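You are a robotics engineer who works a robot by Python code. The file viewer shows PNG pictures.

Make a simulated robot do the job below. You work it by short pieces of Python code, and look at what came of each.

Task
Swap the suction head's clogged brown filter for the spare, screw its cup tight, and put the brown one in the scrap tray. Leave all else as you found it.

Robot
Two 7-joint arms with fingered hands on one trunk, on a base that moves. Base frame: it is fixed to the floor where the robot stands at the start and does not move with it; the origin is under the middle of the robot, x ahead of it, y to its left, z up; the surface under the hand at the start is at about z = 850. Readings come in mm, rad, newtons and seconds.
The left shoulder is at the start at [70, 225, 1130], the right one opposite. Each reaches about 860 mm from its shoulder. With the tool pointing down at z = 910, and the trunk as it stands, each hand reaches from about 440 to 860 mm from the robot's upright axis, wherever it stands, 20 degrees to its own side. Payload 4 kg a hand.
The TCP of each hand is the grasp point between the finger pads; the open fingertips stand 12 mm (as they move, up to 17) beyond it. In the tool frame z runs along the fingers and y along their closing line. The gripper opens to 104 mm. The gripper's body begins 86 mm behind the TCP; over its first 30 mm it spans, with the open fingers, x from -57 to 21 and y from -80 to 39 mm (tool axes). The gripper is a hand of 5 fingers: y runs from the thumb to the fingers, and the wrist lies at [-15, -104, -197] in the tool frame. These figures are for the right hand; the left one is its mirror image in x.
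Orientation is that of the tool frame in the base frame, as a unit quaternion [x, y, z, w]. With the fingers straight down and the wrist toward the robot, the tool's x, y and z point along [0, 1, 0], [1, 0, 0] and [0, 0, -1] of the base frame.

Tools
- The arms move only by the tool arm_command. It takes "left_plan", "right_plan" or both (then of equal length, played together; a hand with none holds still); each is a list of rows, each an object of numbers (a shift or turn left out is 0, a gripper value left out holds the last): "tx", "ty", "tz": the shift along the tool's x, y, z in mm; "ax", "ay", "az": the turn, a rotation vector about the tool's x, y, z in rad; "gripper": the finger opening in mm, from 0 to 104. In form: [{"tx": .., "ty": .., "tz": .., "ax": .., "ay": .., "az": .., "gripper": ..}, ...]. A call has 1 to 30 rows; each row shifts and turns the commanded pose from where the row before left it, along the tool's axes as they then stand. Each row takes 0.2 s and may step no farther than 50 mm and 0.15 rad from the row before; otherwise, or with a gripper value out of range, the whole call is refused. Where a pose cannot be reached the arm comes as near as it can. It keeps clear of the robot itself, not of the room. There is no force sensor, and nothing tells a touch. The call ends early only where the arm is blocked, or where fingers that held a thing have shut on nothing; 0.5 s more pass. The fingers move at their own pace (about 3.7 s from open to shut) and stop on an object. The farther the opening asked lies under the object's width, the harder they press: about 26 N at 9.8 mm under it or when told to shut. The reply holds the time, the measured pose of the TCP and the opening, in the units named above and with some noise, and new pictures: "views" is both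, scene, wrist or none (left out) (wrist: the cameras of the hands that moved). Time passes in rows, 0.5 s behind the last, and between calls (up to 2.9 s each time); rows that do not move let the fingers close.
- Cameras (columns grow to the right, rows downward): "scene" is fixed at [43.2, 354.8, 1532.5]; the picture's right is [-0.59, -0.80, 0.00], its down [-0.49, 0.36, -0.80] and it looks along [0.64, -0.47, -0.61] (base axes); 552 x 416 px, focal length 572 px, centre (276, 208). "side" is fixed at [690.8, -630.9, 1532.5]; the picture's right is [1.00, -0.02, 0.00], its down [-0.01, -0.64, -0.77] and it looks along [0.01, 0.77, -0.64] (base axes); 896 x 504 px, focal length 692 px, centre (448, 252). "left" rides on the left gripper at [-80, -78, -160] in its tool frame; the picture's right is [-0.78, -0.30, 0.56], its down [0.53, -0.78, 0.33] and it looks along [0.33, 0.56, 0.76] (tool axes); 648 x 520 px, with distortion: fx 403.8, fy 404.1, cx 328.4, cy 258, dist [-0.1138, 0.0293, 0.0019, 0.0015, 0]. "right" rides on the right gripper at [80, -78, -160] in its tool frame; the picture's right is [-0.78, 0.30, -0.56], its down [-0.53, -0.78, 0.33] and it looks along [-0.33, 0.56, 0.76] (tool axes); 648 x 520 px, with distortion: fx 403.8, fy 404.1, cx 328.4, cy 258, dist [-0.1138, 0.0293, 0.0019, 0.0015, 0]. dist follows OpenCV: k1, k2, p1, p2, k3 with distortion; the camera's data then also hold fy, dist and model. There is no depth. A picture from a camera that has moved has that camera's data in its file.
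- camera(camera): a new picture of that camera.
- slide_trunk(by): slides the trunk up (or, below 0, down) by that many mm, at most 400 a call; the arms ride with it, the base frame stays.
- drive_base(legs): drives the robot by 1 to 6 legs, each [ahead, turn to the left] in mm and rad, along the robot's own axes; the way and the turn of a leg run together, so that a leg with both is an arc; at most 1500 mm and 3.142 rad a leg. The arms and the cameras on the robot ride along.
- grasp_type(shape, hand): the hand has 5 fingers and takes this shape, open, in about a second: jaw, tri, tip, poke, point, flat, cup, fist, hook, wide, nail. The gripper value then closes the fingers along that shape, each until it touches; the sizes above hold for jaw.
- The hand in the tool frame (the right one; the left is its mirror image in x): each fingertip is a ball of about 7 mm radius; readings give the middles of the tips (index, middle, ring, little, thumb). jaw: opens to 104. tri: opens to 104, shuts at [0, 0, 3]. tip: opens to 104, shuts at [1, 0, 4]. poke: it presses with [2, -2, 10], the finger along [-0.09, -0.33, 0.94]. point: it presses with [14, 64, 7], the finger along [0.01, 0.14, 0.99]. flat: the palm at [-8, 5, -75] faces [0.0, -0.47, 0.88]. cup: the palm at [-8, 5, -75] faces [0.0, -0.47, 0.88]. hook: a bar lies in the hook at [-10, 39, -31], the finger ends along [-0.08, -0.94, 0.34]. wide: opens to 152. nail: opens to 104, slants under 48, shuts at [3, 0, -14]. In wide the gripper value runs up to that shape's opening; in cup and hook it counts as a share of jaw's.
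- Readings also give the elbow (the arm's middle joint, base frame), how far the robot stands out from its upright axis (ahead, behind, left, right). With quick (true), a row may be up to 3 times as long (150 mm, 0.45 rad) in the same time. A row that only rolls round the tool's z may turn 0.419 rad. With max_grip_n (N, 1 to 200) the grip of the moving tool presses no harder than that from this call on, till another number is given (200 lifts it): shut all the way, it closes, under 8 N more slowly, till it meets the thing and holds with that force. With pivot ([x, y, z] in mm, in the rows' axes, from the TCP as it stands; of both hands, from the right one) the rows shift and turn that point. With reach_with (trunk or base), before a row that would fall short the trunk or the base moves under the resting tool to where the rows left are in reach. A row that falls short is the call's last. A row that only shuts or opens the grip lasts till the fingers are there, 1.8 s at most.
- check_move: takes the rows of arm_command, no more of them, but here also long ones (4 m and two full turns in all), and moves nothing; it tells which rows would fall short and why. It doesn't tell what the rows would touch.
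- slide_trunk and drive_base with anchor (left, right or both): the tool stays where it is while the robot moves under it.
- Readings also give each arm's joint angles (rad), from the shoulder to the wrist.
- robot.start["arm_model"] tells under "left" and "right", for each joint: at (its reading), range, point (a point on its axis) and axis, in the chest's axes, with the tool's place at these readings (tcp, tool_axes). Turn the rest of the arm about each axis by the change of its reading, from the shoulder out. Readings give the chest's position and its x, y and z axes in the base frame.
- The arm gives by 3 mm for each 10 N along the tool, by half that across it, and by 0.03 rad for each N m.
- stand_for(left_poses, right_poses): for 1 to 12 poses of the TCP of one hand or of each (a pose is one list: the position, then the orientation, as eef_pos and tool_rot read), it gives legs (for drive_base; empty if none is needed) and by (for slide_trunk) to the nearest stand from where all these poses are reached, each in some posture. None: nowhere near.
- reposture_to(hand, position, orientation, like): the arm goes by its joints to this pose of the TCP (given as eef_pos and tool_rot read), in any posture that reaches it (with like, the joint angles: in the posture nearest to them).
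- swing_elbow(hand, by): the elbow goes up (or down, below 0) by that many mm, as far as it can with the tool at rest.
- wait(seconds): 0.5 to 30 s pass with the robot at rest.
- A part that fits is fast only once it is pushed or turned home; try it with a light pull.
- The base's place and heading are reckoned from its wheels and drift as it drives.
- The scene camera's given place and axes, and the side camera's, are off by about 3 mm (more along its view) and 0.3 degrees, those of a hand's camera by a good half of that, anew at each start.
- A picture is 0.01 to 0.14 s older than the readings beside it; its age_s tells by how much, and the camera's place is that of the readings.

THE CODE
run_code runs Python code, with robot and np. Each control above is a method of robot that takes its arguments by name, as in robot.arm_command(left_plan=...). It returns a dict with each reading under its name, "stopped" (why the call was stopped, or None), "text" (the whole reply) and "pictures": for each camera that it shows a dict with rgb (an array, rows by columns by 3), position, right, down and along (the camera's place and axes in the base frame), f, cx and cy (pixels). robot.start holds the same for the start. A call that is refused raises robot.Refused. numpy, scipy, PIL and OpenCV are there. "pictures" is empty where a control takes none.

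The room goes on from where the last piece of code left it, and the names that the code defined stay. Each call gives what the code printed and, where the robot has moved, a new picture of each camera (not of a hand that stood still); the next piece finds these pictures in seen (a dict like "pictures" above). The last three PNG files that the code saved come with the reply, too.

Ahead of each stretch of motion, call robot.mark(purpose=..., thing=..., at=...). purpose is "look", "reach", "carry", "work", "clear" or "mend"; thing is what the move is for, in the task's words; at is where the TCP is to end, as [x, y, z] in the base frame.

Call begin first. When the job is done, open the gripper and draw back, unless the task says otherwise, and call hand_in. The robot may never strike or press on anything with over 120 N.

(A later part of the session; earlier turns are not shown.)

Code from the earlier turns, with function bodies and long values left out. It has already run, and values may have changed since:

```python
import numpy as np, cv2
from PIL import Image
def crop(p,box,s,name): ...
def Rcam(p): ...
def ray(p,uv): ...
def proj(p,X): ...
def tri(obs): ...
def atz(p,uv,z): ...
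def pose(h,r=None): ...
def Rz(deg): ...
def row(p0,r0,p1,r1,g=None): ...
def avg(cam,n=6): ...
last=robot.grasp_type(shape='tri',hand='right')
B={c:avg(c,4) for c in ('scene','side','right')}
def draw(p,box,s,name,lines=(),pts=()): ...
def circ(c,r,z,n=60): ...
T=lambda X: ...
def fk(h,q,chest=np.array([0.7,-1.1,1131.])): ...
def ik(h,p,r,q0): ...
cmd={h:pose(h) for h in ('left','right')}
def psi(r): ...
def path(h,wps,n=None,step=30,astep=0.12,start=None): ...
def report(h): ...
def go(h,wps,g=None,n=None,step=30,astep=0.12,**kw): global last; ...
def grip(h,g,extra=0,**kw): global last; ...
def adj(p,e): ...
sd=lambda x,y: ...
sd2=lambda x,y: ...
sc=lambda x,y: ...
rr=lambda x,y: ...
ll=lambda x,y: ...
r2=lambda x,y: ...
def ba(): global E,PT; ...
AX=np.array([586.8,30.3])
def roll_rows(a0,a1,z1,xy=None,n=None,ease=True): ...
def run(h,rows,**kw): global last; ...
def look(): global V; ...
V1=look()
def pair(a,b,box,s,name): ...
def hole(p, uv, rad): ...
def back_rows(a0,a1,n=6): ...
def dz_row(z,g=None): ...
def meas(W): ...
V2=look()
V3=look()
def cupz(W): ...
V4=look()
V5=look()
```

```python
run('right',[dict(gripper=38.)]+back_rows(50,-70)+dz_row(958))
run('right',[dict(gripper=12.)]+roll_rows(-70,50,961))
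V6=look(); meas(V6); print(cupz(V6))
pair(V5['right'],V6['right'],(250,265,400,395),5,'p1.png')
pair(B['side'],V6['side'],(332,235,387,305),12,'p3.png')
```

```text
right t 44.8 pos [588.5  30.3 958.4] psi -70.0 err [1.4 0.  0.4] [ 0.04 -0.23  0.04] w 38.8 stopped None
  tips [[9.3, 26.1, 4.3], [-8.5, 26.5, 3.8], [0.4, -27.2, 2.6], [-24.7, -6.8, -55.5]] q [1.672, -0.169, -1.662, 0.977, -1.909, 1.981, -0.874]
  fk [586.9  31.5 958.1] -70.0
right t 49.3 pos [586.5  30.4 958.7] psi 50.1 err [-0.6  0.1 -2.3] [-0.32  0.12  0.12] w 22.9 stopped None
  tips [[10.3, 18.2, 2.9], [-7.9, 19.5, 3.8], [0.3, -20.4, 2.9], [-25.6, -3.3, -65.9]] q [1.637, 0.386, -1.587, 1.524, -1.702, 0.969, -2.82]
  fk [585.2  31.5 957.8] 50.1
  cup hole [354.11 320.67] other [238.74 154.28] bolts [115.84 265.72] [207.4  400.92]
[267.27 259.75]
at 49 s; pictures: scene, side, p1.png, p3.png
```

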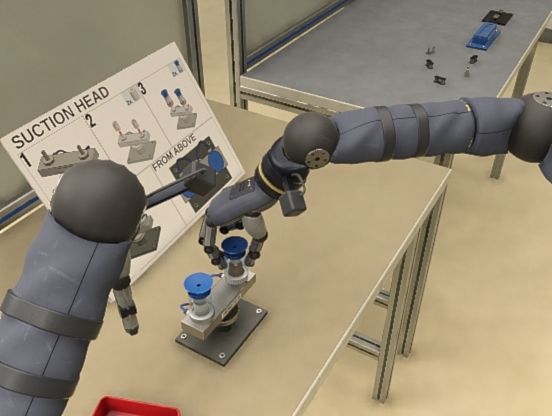

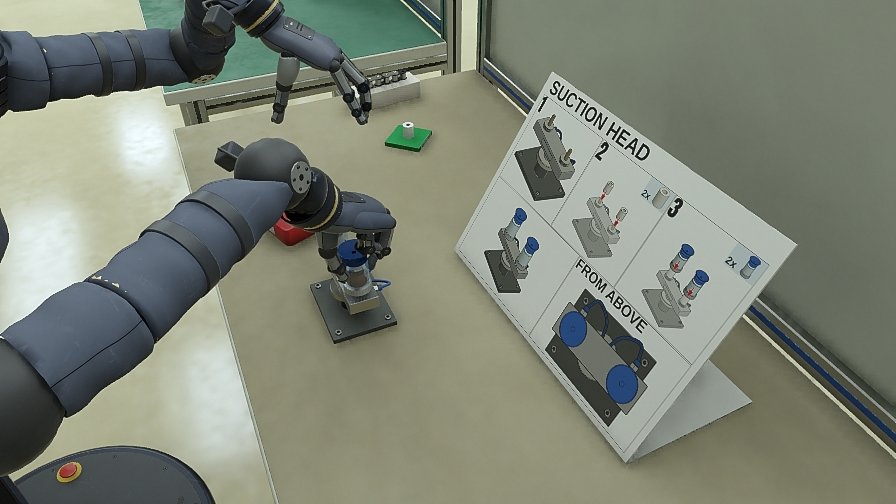

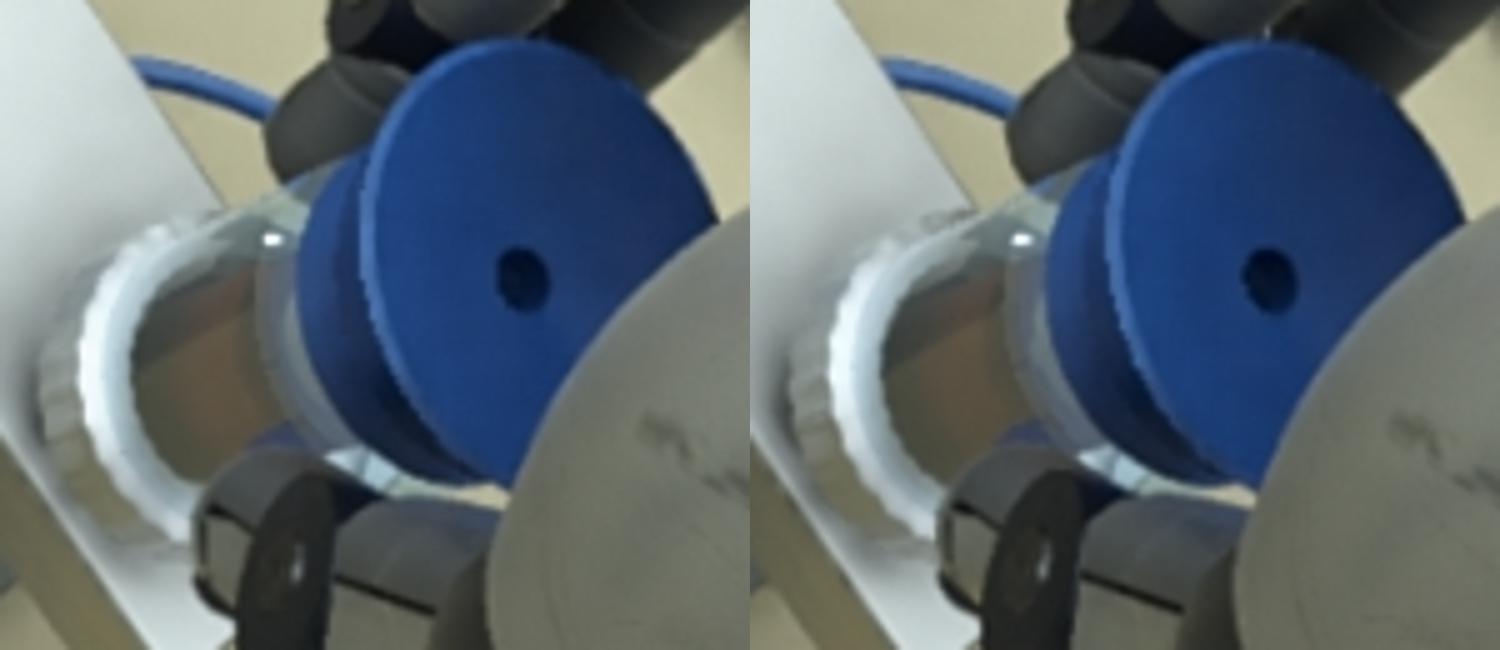

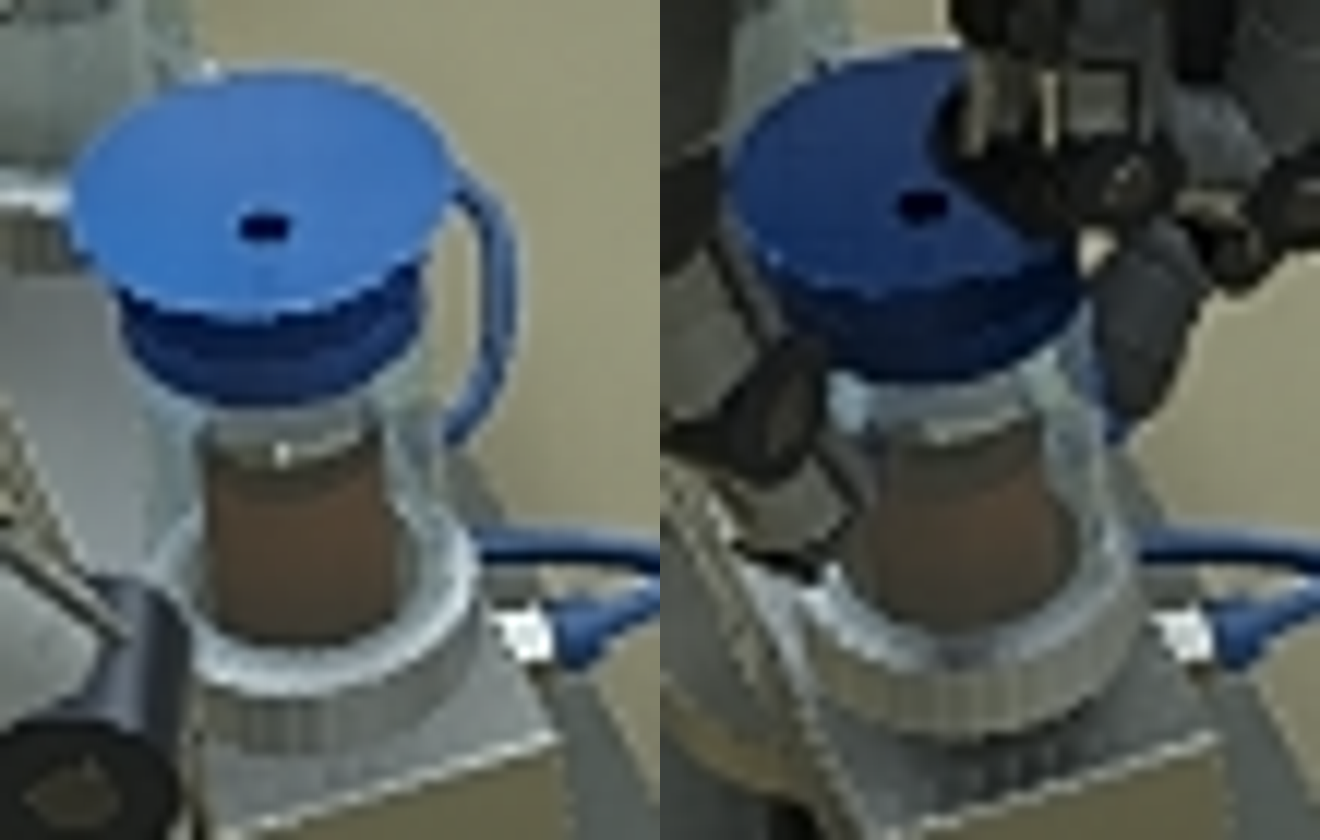

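```python
def holev(W,r0=247,r1=258):
    im=W['side']['rgb'].astype(float)[r0:r1,352:355].sum(2).mean(1); k=im.argmin(); 
    k=min(max(k,3),len(im)-4); bg=np.mean([im[k-3],im[k+3]]); w=np.clip(bg*0.97-im[k-2:k+3],0,None)
    return r0+k-2+.5+(w*np.arange(5)).sum()/w.sum()
h0=holev(B); kz=(proj(B['side'],[586.8,30.3,977])-proj(B['side'],[586.8,30.3,978]))[1]
rise=lambda W:round((h0-holev(W))/kz,2)
print([rise(W) for W in (B,V1,V2,V3,V4,V5,V6)])
run('right',[dict(gripper=38.)]+back_rows(50,-70)+dz_row(958.5))
run('right',[dict(gripper=12.)]+roll_rows(-70,50,961.5))
V7=look(); meas(V7); print(cupz(V7),rise(V7))
pair(V6['right'],V7['right'],(250,265,400,395),5,'p1.png')
pair(B['side'],V7['side'],(332,235,387,305),12,'p3.png')
```

```text
[np.float64(0.0), np.float64(0.6), np.float64(0.88), np.float64(1.38), np.float64(2.2), np.float64(2.47), np.float64(2.81)]
right t 52.1 pos [588.2  31.  958.7] psi -70.1 err [1.1 0.7 0.2] [ 0.25 -0.07 -0.08] w 37.7 stopped None
  tips [[8.7, 25.8, 3.8], [-9.0, 26.0, 4.0], [0.0, -28.3, 3.4], [-25.0, -6.4, -54.0]] q [1.689, -0.171, -1.686, 0.976, -1.874, 1.969, -0.867]
  fk [587.1  31.4 957.8] -70.2
right t 56.9 pos [586.3  32.8 959.2] psi 50.1 err [-0.8  2.5 -2.3] [0.04 0.11 0.12] w 19.8 stopped None
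  tips [[9.2, 16.3, 3.6], [-9.4, 19.3, 4.0], [-1.6, -20.1, 2.7], [-25.1, -3.9, -65.9]] q [1.644, 0.387, -1.592, 1.529, -1.696, 0.958, -2.815]
  fk [585.2  33.9 959. ] 50.2
  cup hole [356.9  324.03] other [240.63 159.05] bolts [117.74 269.6 ] [209.33 404.2 ]
[267.17 259.71] 3.89
at 57 s; pictures: scene, right, side, p1.png, p3.png
```

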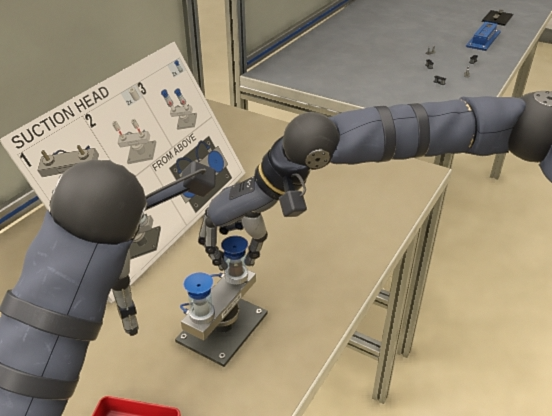

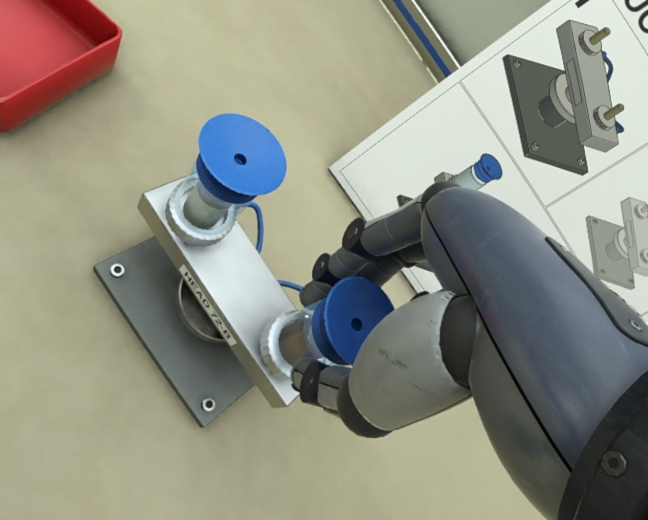

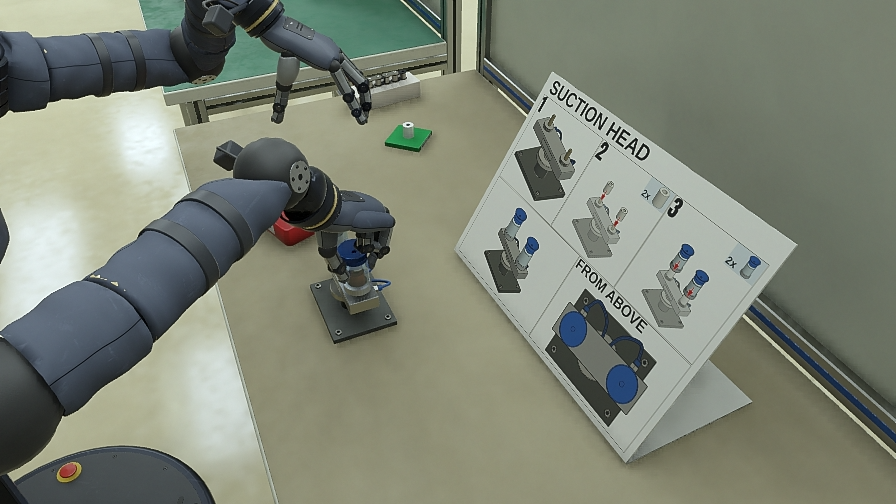

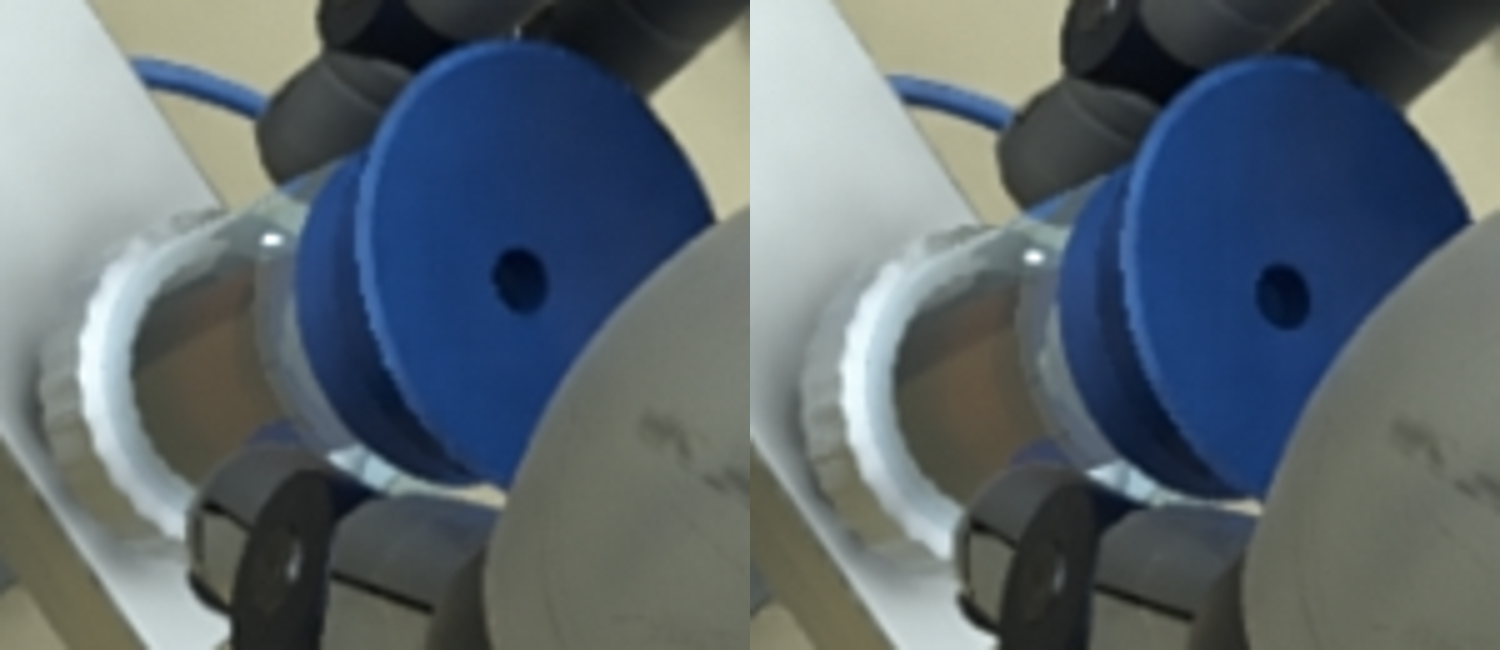

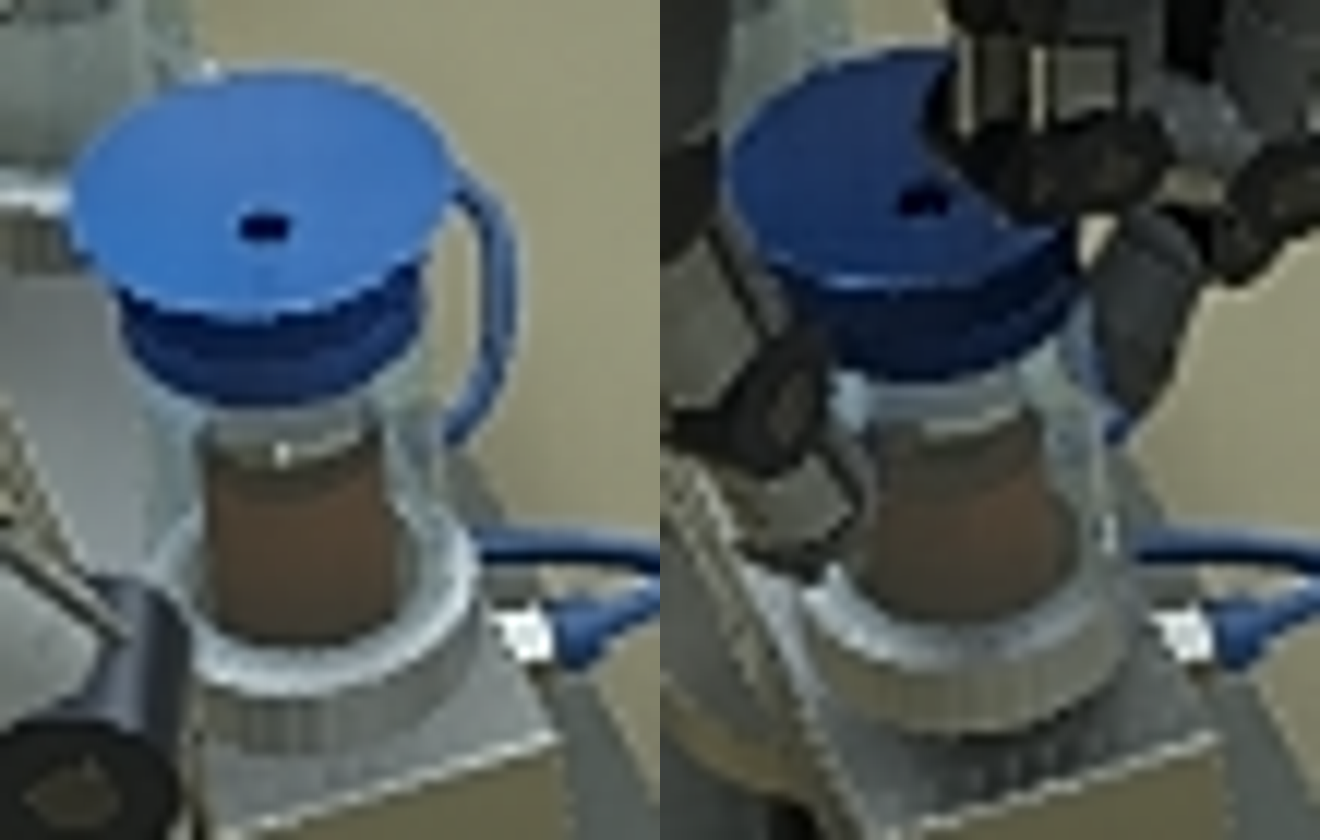

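```python
def to_row(p1):
    p,r=cmd['right']; cmd['right']=(np.array(p1,float),r); return [row(p,r,p1,r)]
run('right',[dict(gripper=38.)]+back_rows(50,-70)+to_row([586.3,30.6,959]))
run('right',[dict(gripper=12.)]+roll_rows(-70,50,962))
V8=look(); meas(V8); print(cupz(V8),rise(V8))
pair(V7['right'],V8['right'],(250,265,400,395),5,'p1.png')
pair(B['side'],V8['side'],(332,235,387,305),12,'p3.png')
```

```text
right t 59.8 pos [587.8  31.3 959.7] psi -70.3 err [1.5 0.7 0.7] [ 0.   0.  -0.3] w 39.5 stopped None
  tips [[9.1, 26.1, 3.6], [-9.2, 26.9, 2.9], [0.1, -27.2, 4.1], [-25.2, -6.0, -55.3]] q [1.7, -0.173, -1.695, 0.976, -1.859, 1.969, -0.864]
  fk [587.3  31.3 960.2] -70.3
right t 64.4 pos [587.6  31.7 960.6] psi 49.9 err [ 1.3  1.1 -1.4] [ 0.15  0.07 -0.13] w 19.9 stopped None
  tips [[8.6, 18.5, 4.3], [-9.0, 17.2, 4.0], [-0.1, -20.7, 3.2], [-24.7, -4.4, -65.0]] q [1.649, 0.387, -1.599, 1.522, -1.691, 0.955, -2.817]
  fk [587.   31.5 962.1] 49.9
  cup hole [351.11 322.28] other [233.74 158.05] bolts [113.39 269.18] [205.33 403.4 ]
[266.79 259.45] 4.33
at 64 s; pictures: scene, side, p1.png, p3.png
```

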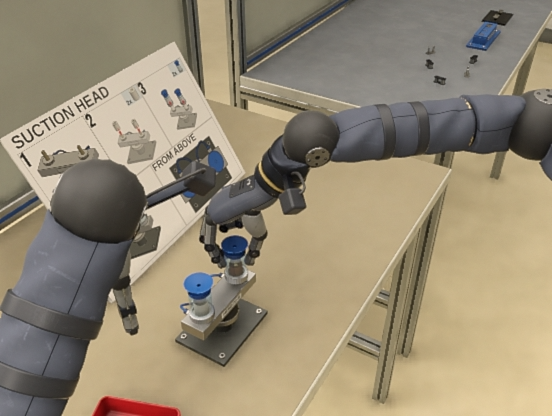

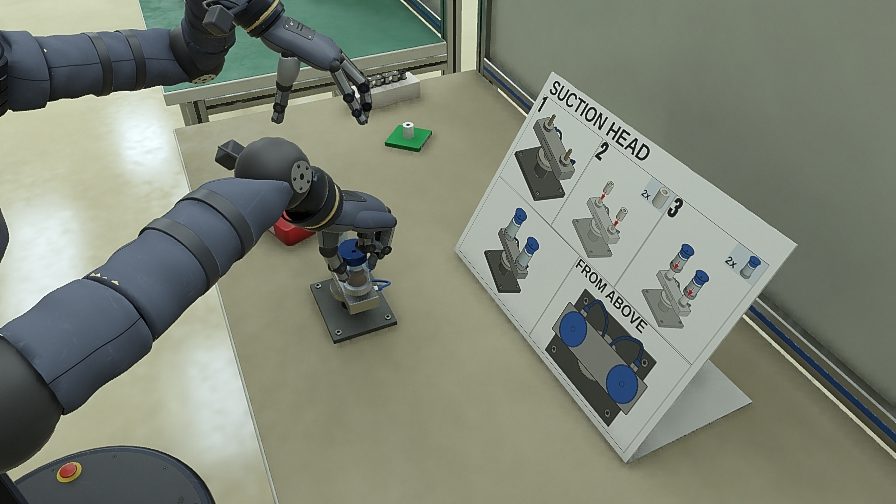

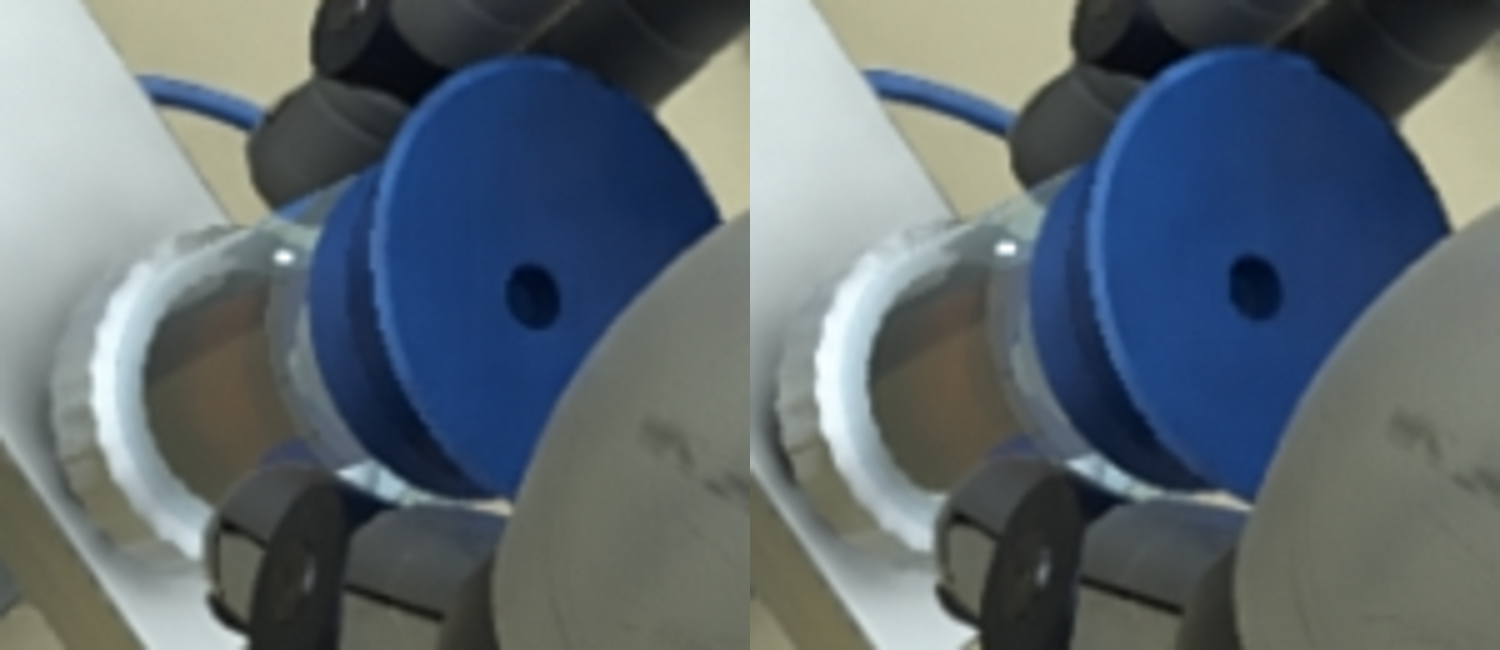

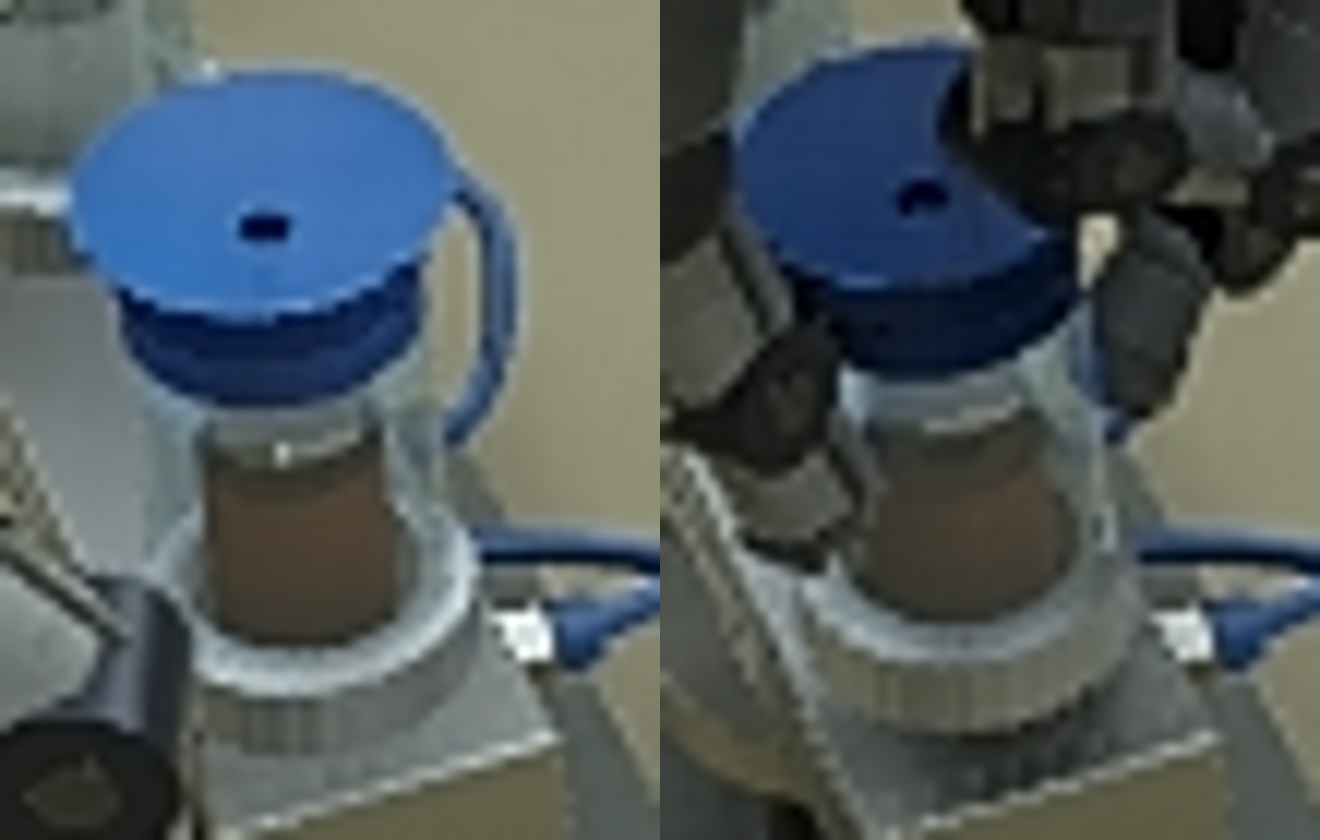

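```python
run('right',[dict(gripper=38.)]+back_rows(50,-70)+to_row([586.1,30.2,959]))
F9=avg('right',1)
run('right',[dict(gripper=12.)]+roll_rows(-70,50,962))
V9=look(); meas(V9); print(cupz(V9),rise(V9))
pair(V8['right'],V9['right'],(250,265,400,395),5,'p1.png')
pair(B['side'],V9['side'],(332,235,387,305),12,'p3.png')
```

```text
right t 67.1 pos [586.4  30.1 960. ] psi -70.0 err [ 0.3 -0.1  1. ] [-0.11 -0.02  0.04] w 38.2 stopped None
  tips [[8.8, 26.8, 4.1], [-9.2, 25.9, 3.6], [0.0, -27.8, 3.5], [-25.0, -7.3, -55.8]] q [1.702, -0.175, -1.705, 0.976, -1.854, 1.963, -0.867]
  fk [586.7  31.5 961.1] -70.0
right t 71.9 pos [587.   30.5 960.2] psi 50.0 err [ 0.9  0.3 -1.8] [ 0.11 -0.04  0.01] w 20.5 stopped None
  tips [[9.0, 16.6, 3.8], [-9.1, 17.6, 4.3], [1.3, -20.8, 3.5], [-24.7, -4.1, -65.0]] q [1.66, 0.389, -1.614, 1.527, -1.684, 0.944, -2.813]
  fk [587.1  31.2 960. ] 49.9
  cup hole [352.55 321.52] other [234.78 156.82] bolts [113.1  268.42] [205.02 403.16]
[266.56 259.09] 4.38
at 72 s; pictures: scene, side, p1.png, p3.png
```

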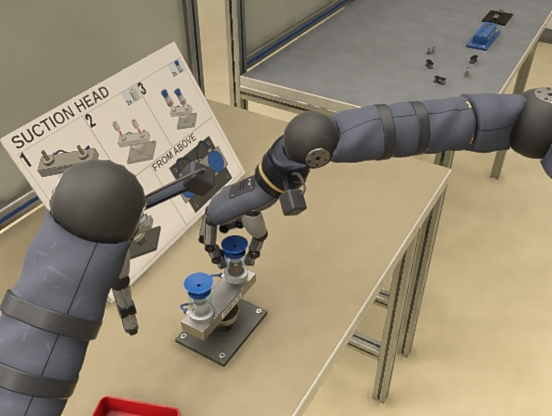

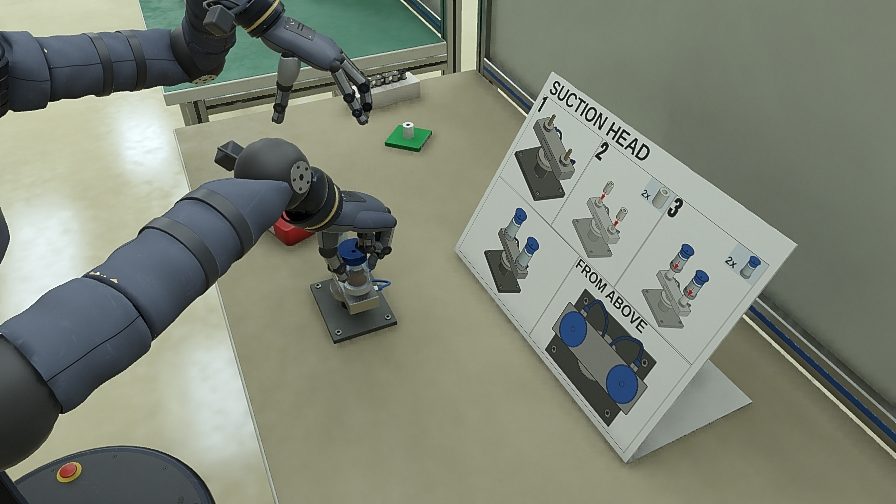

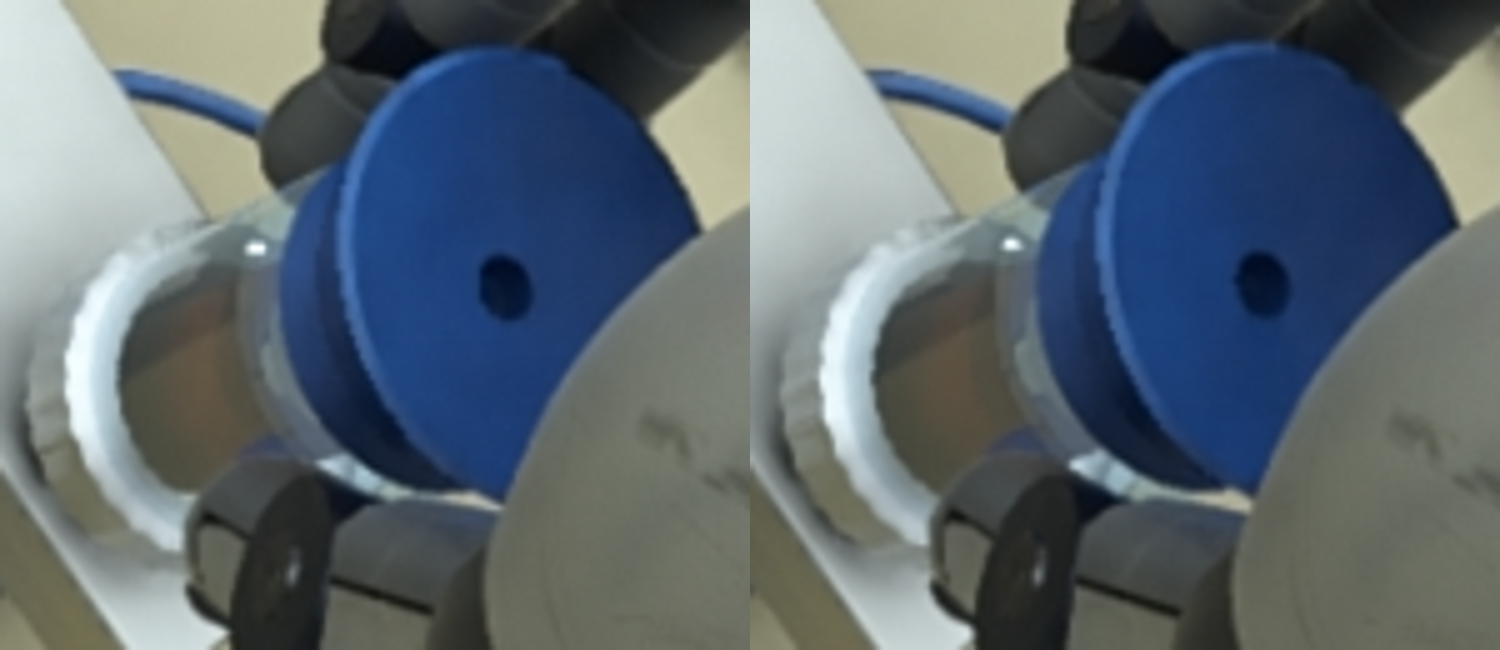

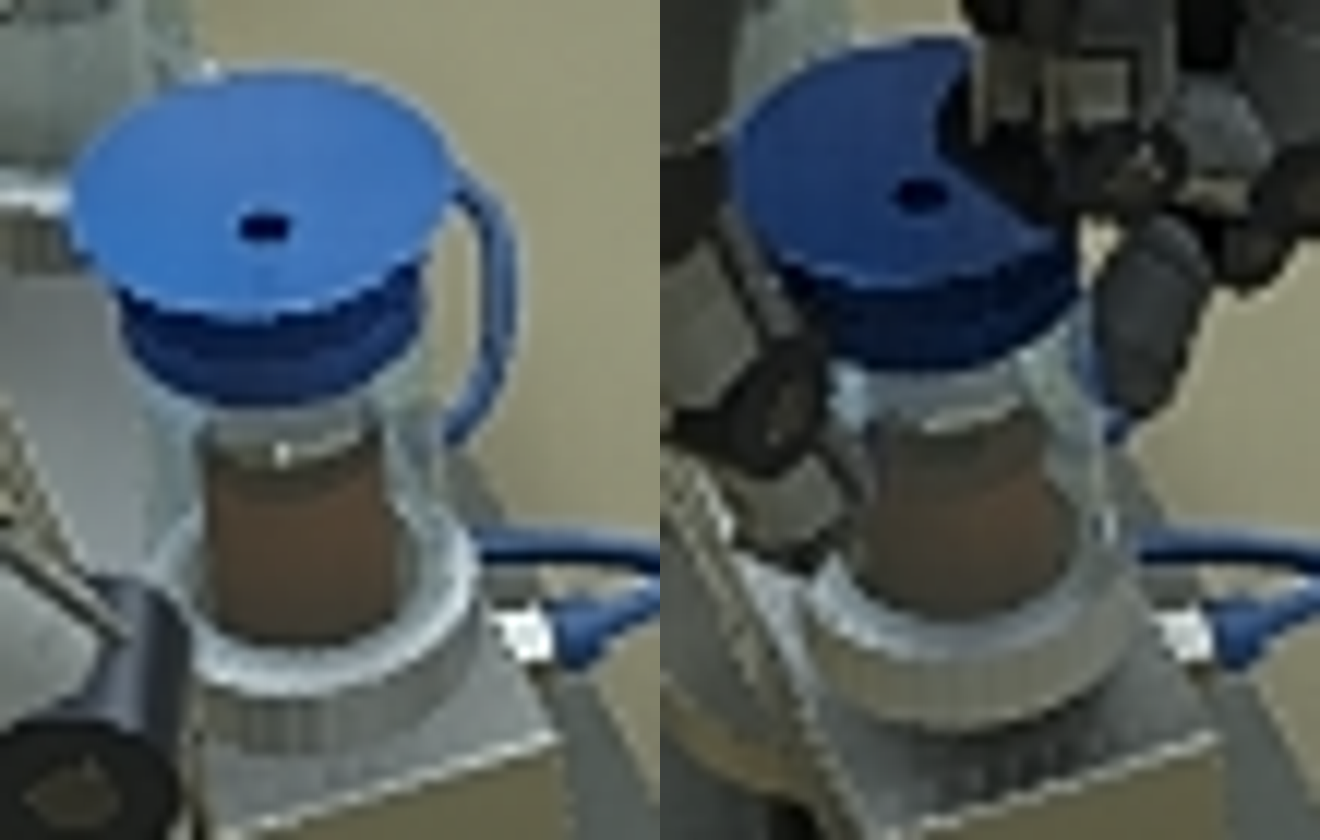

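```python
run('right',[dict(gripper=38.)]+back_rows(50,-70)+to_row([586.1,30.2,959.5]))
F10=avg('right',1)
run('right',[dict(gripper=12.)]+roll_rows(-70,50,963.5))
V10=look(); meas(V10); print(cupz(V10),rise(V10))
pair(V9['right'],V10['right'],(250,265,400,395),5,'p1.png')
pair(B['side'],V10['side'],(332,235,387,305),12,'p3.png')
```

```text
right t 74.8 pos [586.   30.5 959.7] psi -70.3 err [-0.1  0.3  0.2] [ 0.15 -0.21 -0.3 ] w 36.5 stopped None
  tips [[8.9, 25.6, 4.1], [-9.7, 25.7, 3.7], [0.2, -27.2, 2.9], [-25.1, -7.5, -54.4]] q [1.693, -0.168, -1.681, 0.984, -1.873, 1.976, -0.862]
  fk [586.   30.5 960.7] -70.3
right t 79.2 pos [586.7  30.7 963.3] psi 50.0 err [ 0.6  0.5 -0.2] [-0.04 -0.11  0.01] w 19.7 stopped None
  tips [[9.0, 17.8, 5.4], [-8.8, 18.2, 3.7], [1.5, -20.4, 2.8], [-24.8, -5.0, -66.0]] q [1.648, 0.387, -1.587, 1.524, -1.691, 0.967, -2.822]
  fk [586.1  31.2 963.8] 50.1
  cup hole [352.36 318.64] other [232.27 159.36] bolts [112.78 268.55] [203.27 402.02]
[268.06 260.  ] 8.78
at 79 s; pictures: scene, right, side, p1.png, p3.png
```

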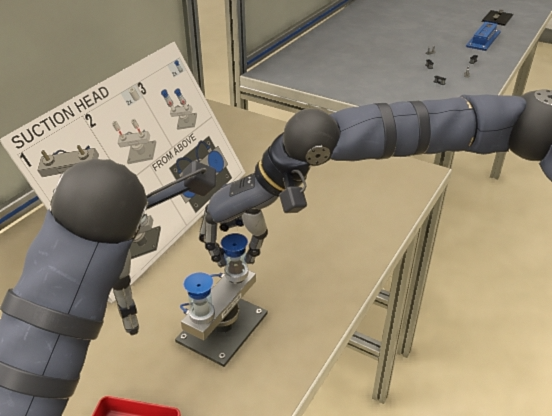

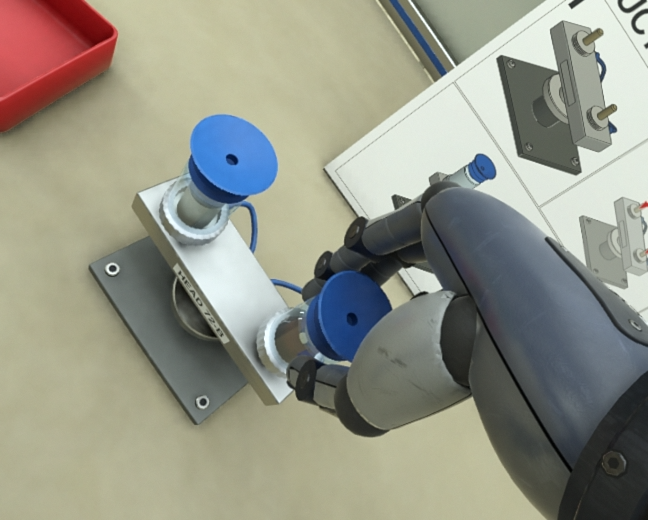

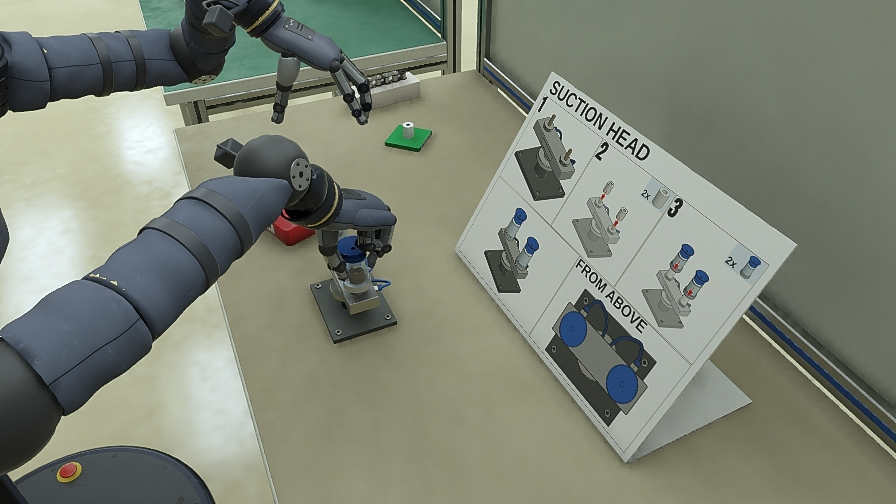

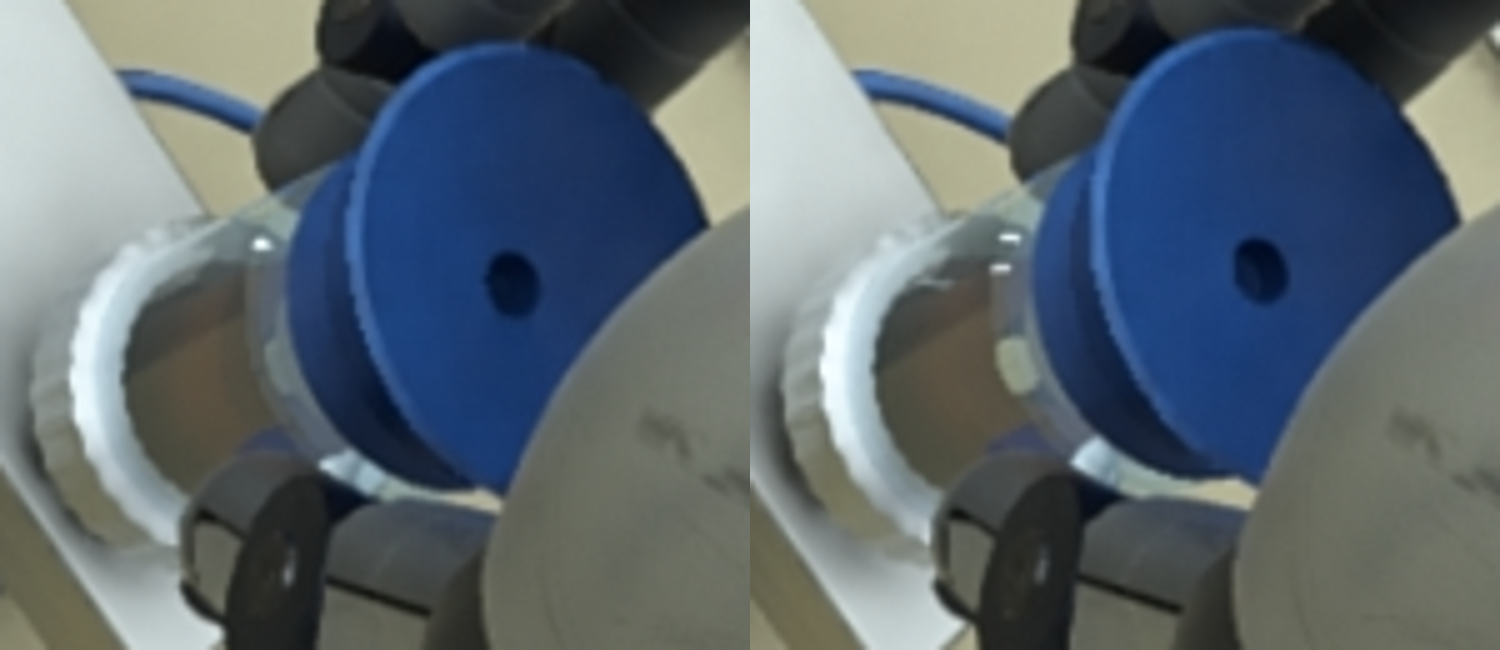

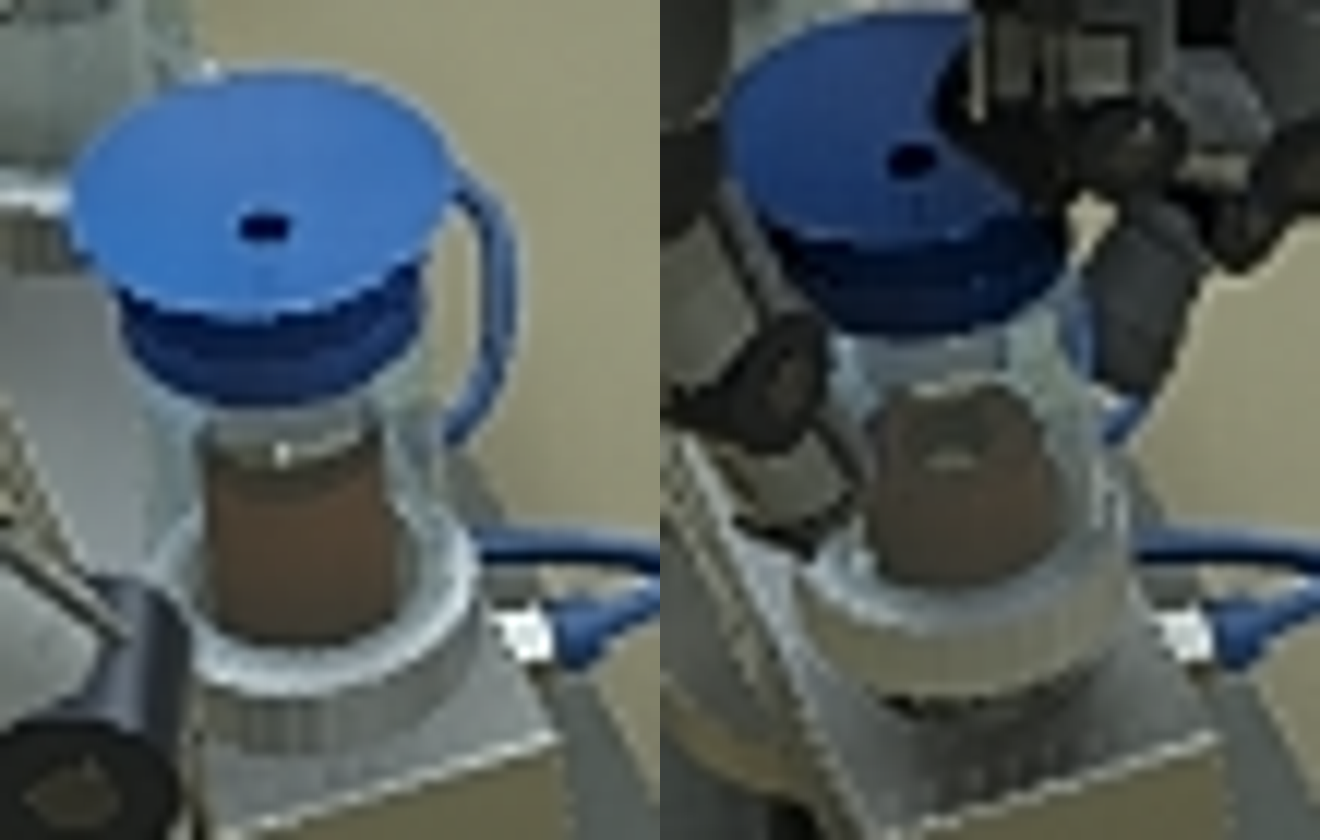

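```python
CUP_OFF=cmd['right']
robot.mark(purpose='carry',thing='cup (lift off and hold aside)',at=[620,-150,1012])
r1,e1=path('right',[([586.1,30.2,1005],Rz(50))],n=6)
r2_,e2=path('right',[([590,15,1018],Rz(50)),([620,-150,1012],Rz(50))],start=e1,step=28)
cmd['right']=e2
run('right',r1+r2_)
G={c:avg(c,4) for c in ('right','scene','side','left')}; Gr=last
i1=draw(G['right'],(90,30,230,190),5,None); i2=draw(G['scene'],(200,225,280,325),8,None); i3=draw(G['side'],(320,230,400,330),8,None)
Image.fromarray(np.hstack([i1,i2,i3])).save('a.png')
```

```text
right t 81.9 pos [ 604.6  -44.1 1017.9] psi 50.0 err [-15.4 105.9   5.9] [-0.15 -0.07  0.01] w 19.4 stopped None
  tips [[9.0, 17.8, 5.4], [-7.4, 17.4, 2.7], [-0.3, -20.5, 3.2], [-24.8, -5.0, -66.0]] q [1.667, 0.536, -1.457, 1.511, -1.576, 1.096, -3.014]
  fk [ 604.1  -42.7 1018. ] 49.9
at 82 s; pictures: scene, right, side, a.png
```

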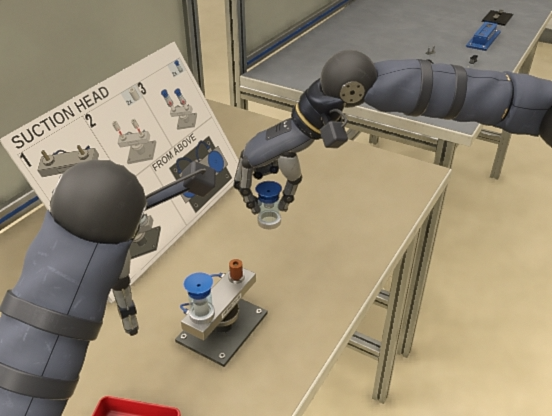

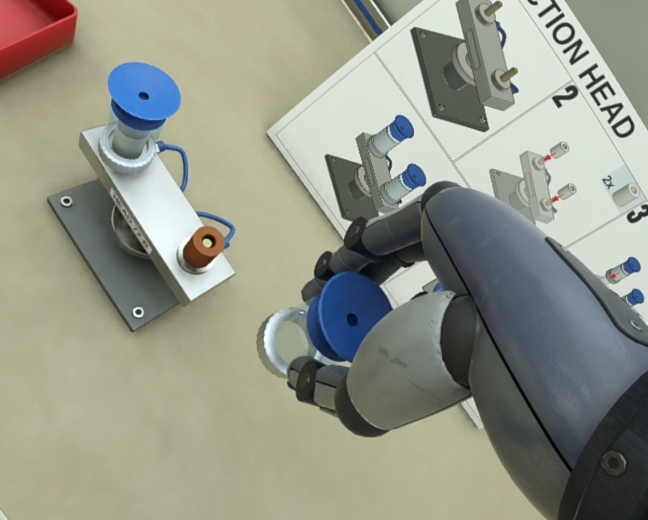

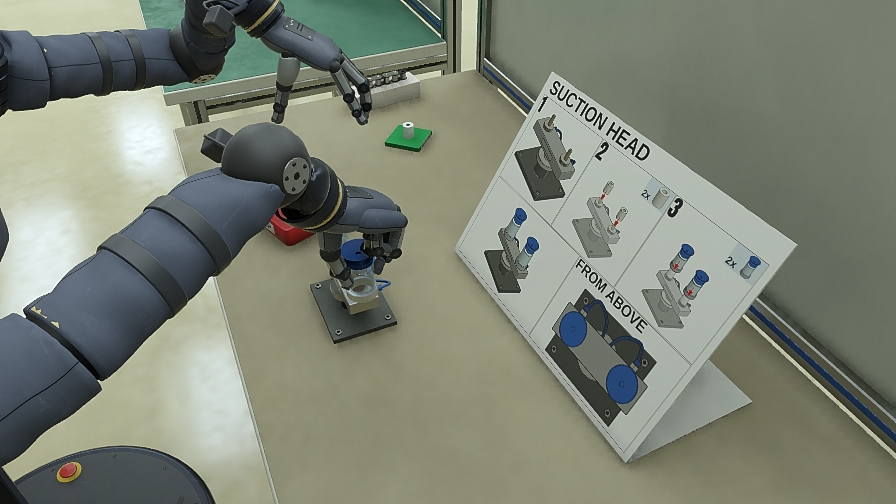

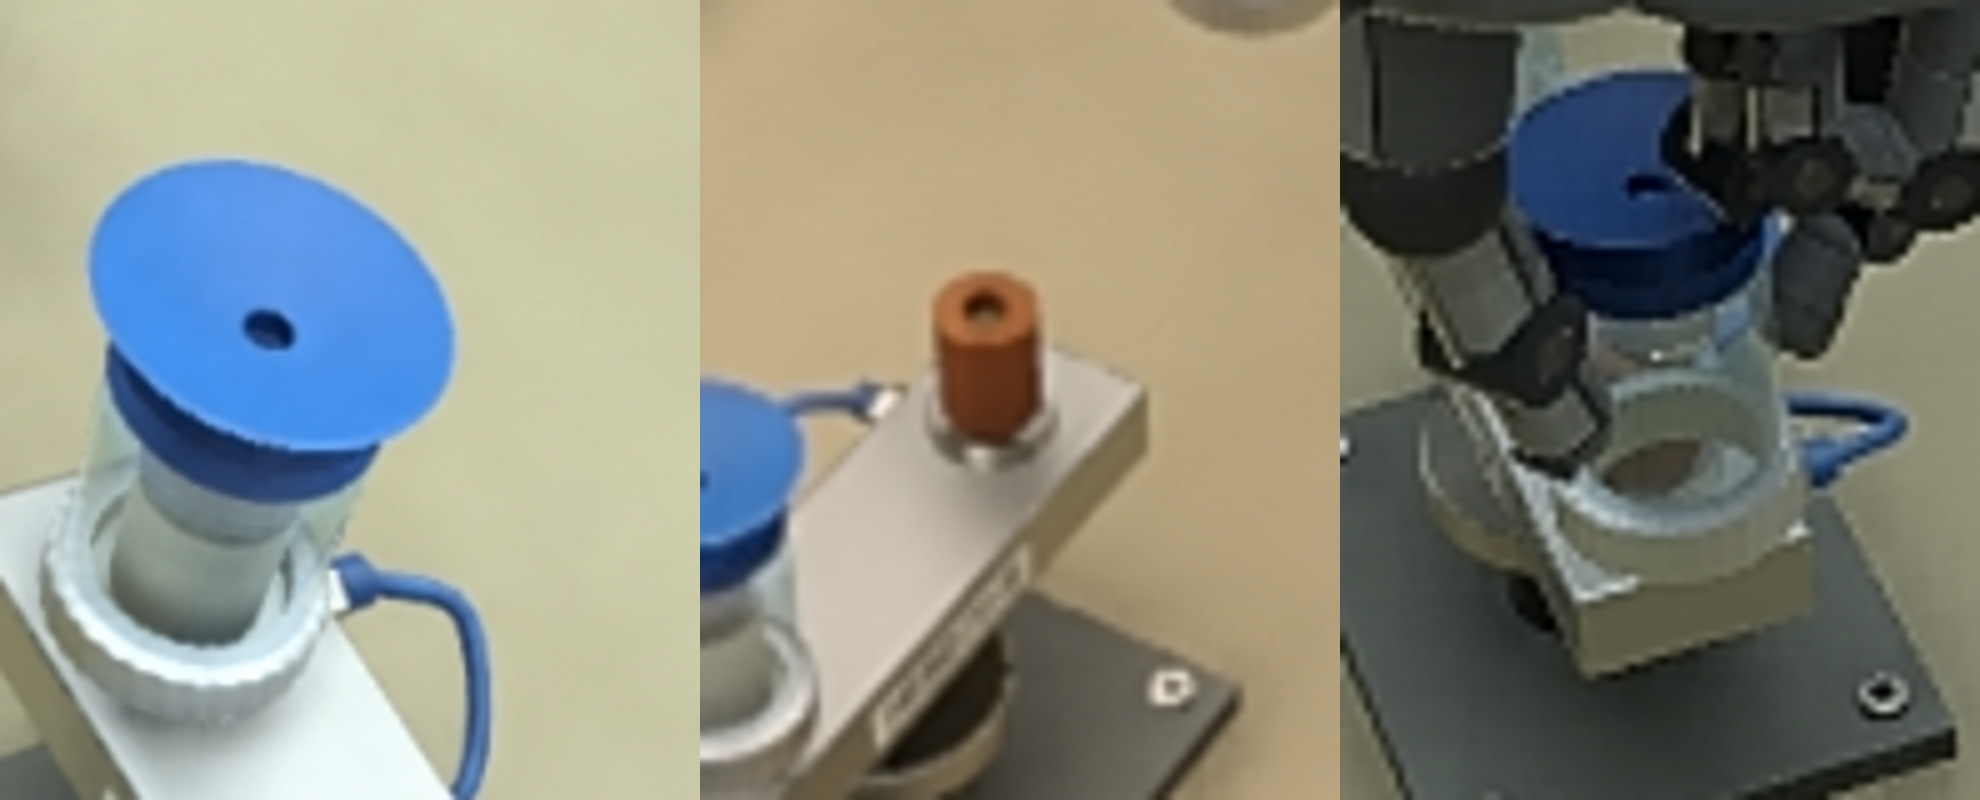

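```python
print([l for l in last['text'].split('\n') if not l.startswith(('left_','right_'))])
p,r=e1
for i,rw in enumerate(r2_):
    p=p+r.apply([rw['tx'],rw['ty'],rw['tz']]); print(i+7,p.round(1))
g=adj(G['right'],E['right'])
L=[circ(AX,10,950),circ(AX,10,922),circ(AX,12.5,922),circ(AX,12.5,916.6)]
i1=draw(g,(165,210,245,290),10,None); i2=draw(adj(G['scene'],E['scene']),(215,250,255,290),20,None,L)
Image.fromarray(np.hstack([i1,i2])).save('a.png')
draw(g,(165,210,245,290),10,'b.png',L)
```

```text
['time: 81.9', 'right hand out of reach, approached as far as the arm can: row 11 (row 11: joint 7 at its end (1 is at the shoulder); short by 6.0 mm and 0.0 rad)', "right joints allow a turn about the tool's z of: [2.793, 0.0]", 'trunk travel left (down, up): [-625.0, 315.0]', 'robot x, y, heading: [0.4, -0.7, -0.002]', 'stands out: [666.0, 270.0, 533.0, 447.0]', 'chest position: [0.6, 0.6, 1131.4]', 'chest axes: [[1.0, 0.0, -0.0002], [0.0, 1.0, -0.0004], [0.0002, 0.0004, 1.0]]']
7 [ 588.7   20.5 1015.6]
8 [ 591.9    6.7 1018. ]
9 [ 595.5  -10.  1018. ]
10 [ 599.5  -29.1 1017.8]
11 [ 603.6  -49.8 1017.5]
12 [ 607.6  -71.7 1016.9]
13 [ 611.4  -93.8 1015.9]
14 [ 614.8 -115.  1014.7]
15 [ 617.7 -134.3 1013.3]
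16 [ 620. -150. 1012.]
at 82 s; pictures: a.png, b.png
```

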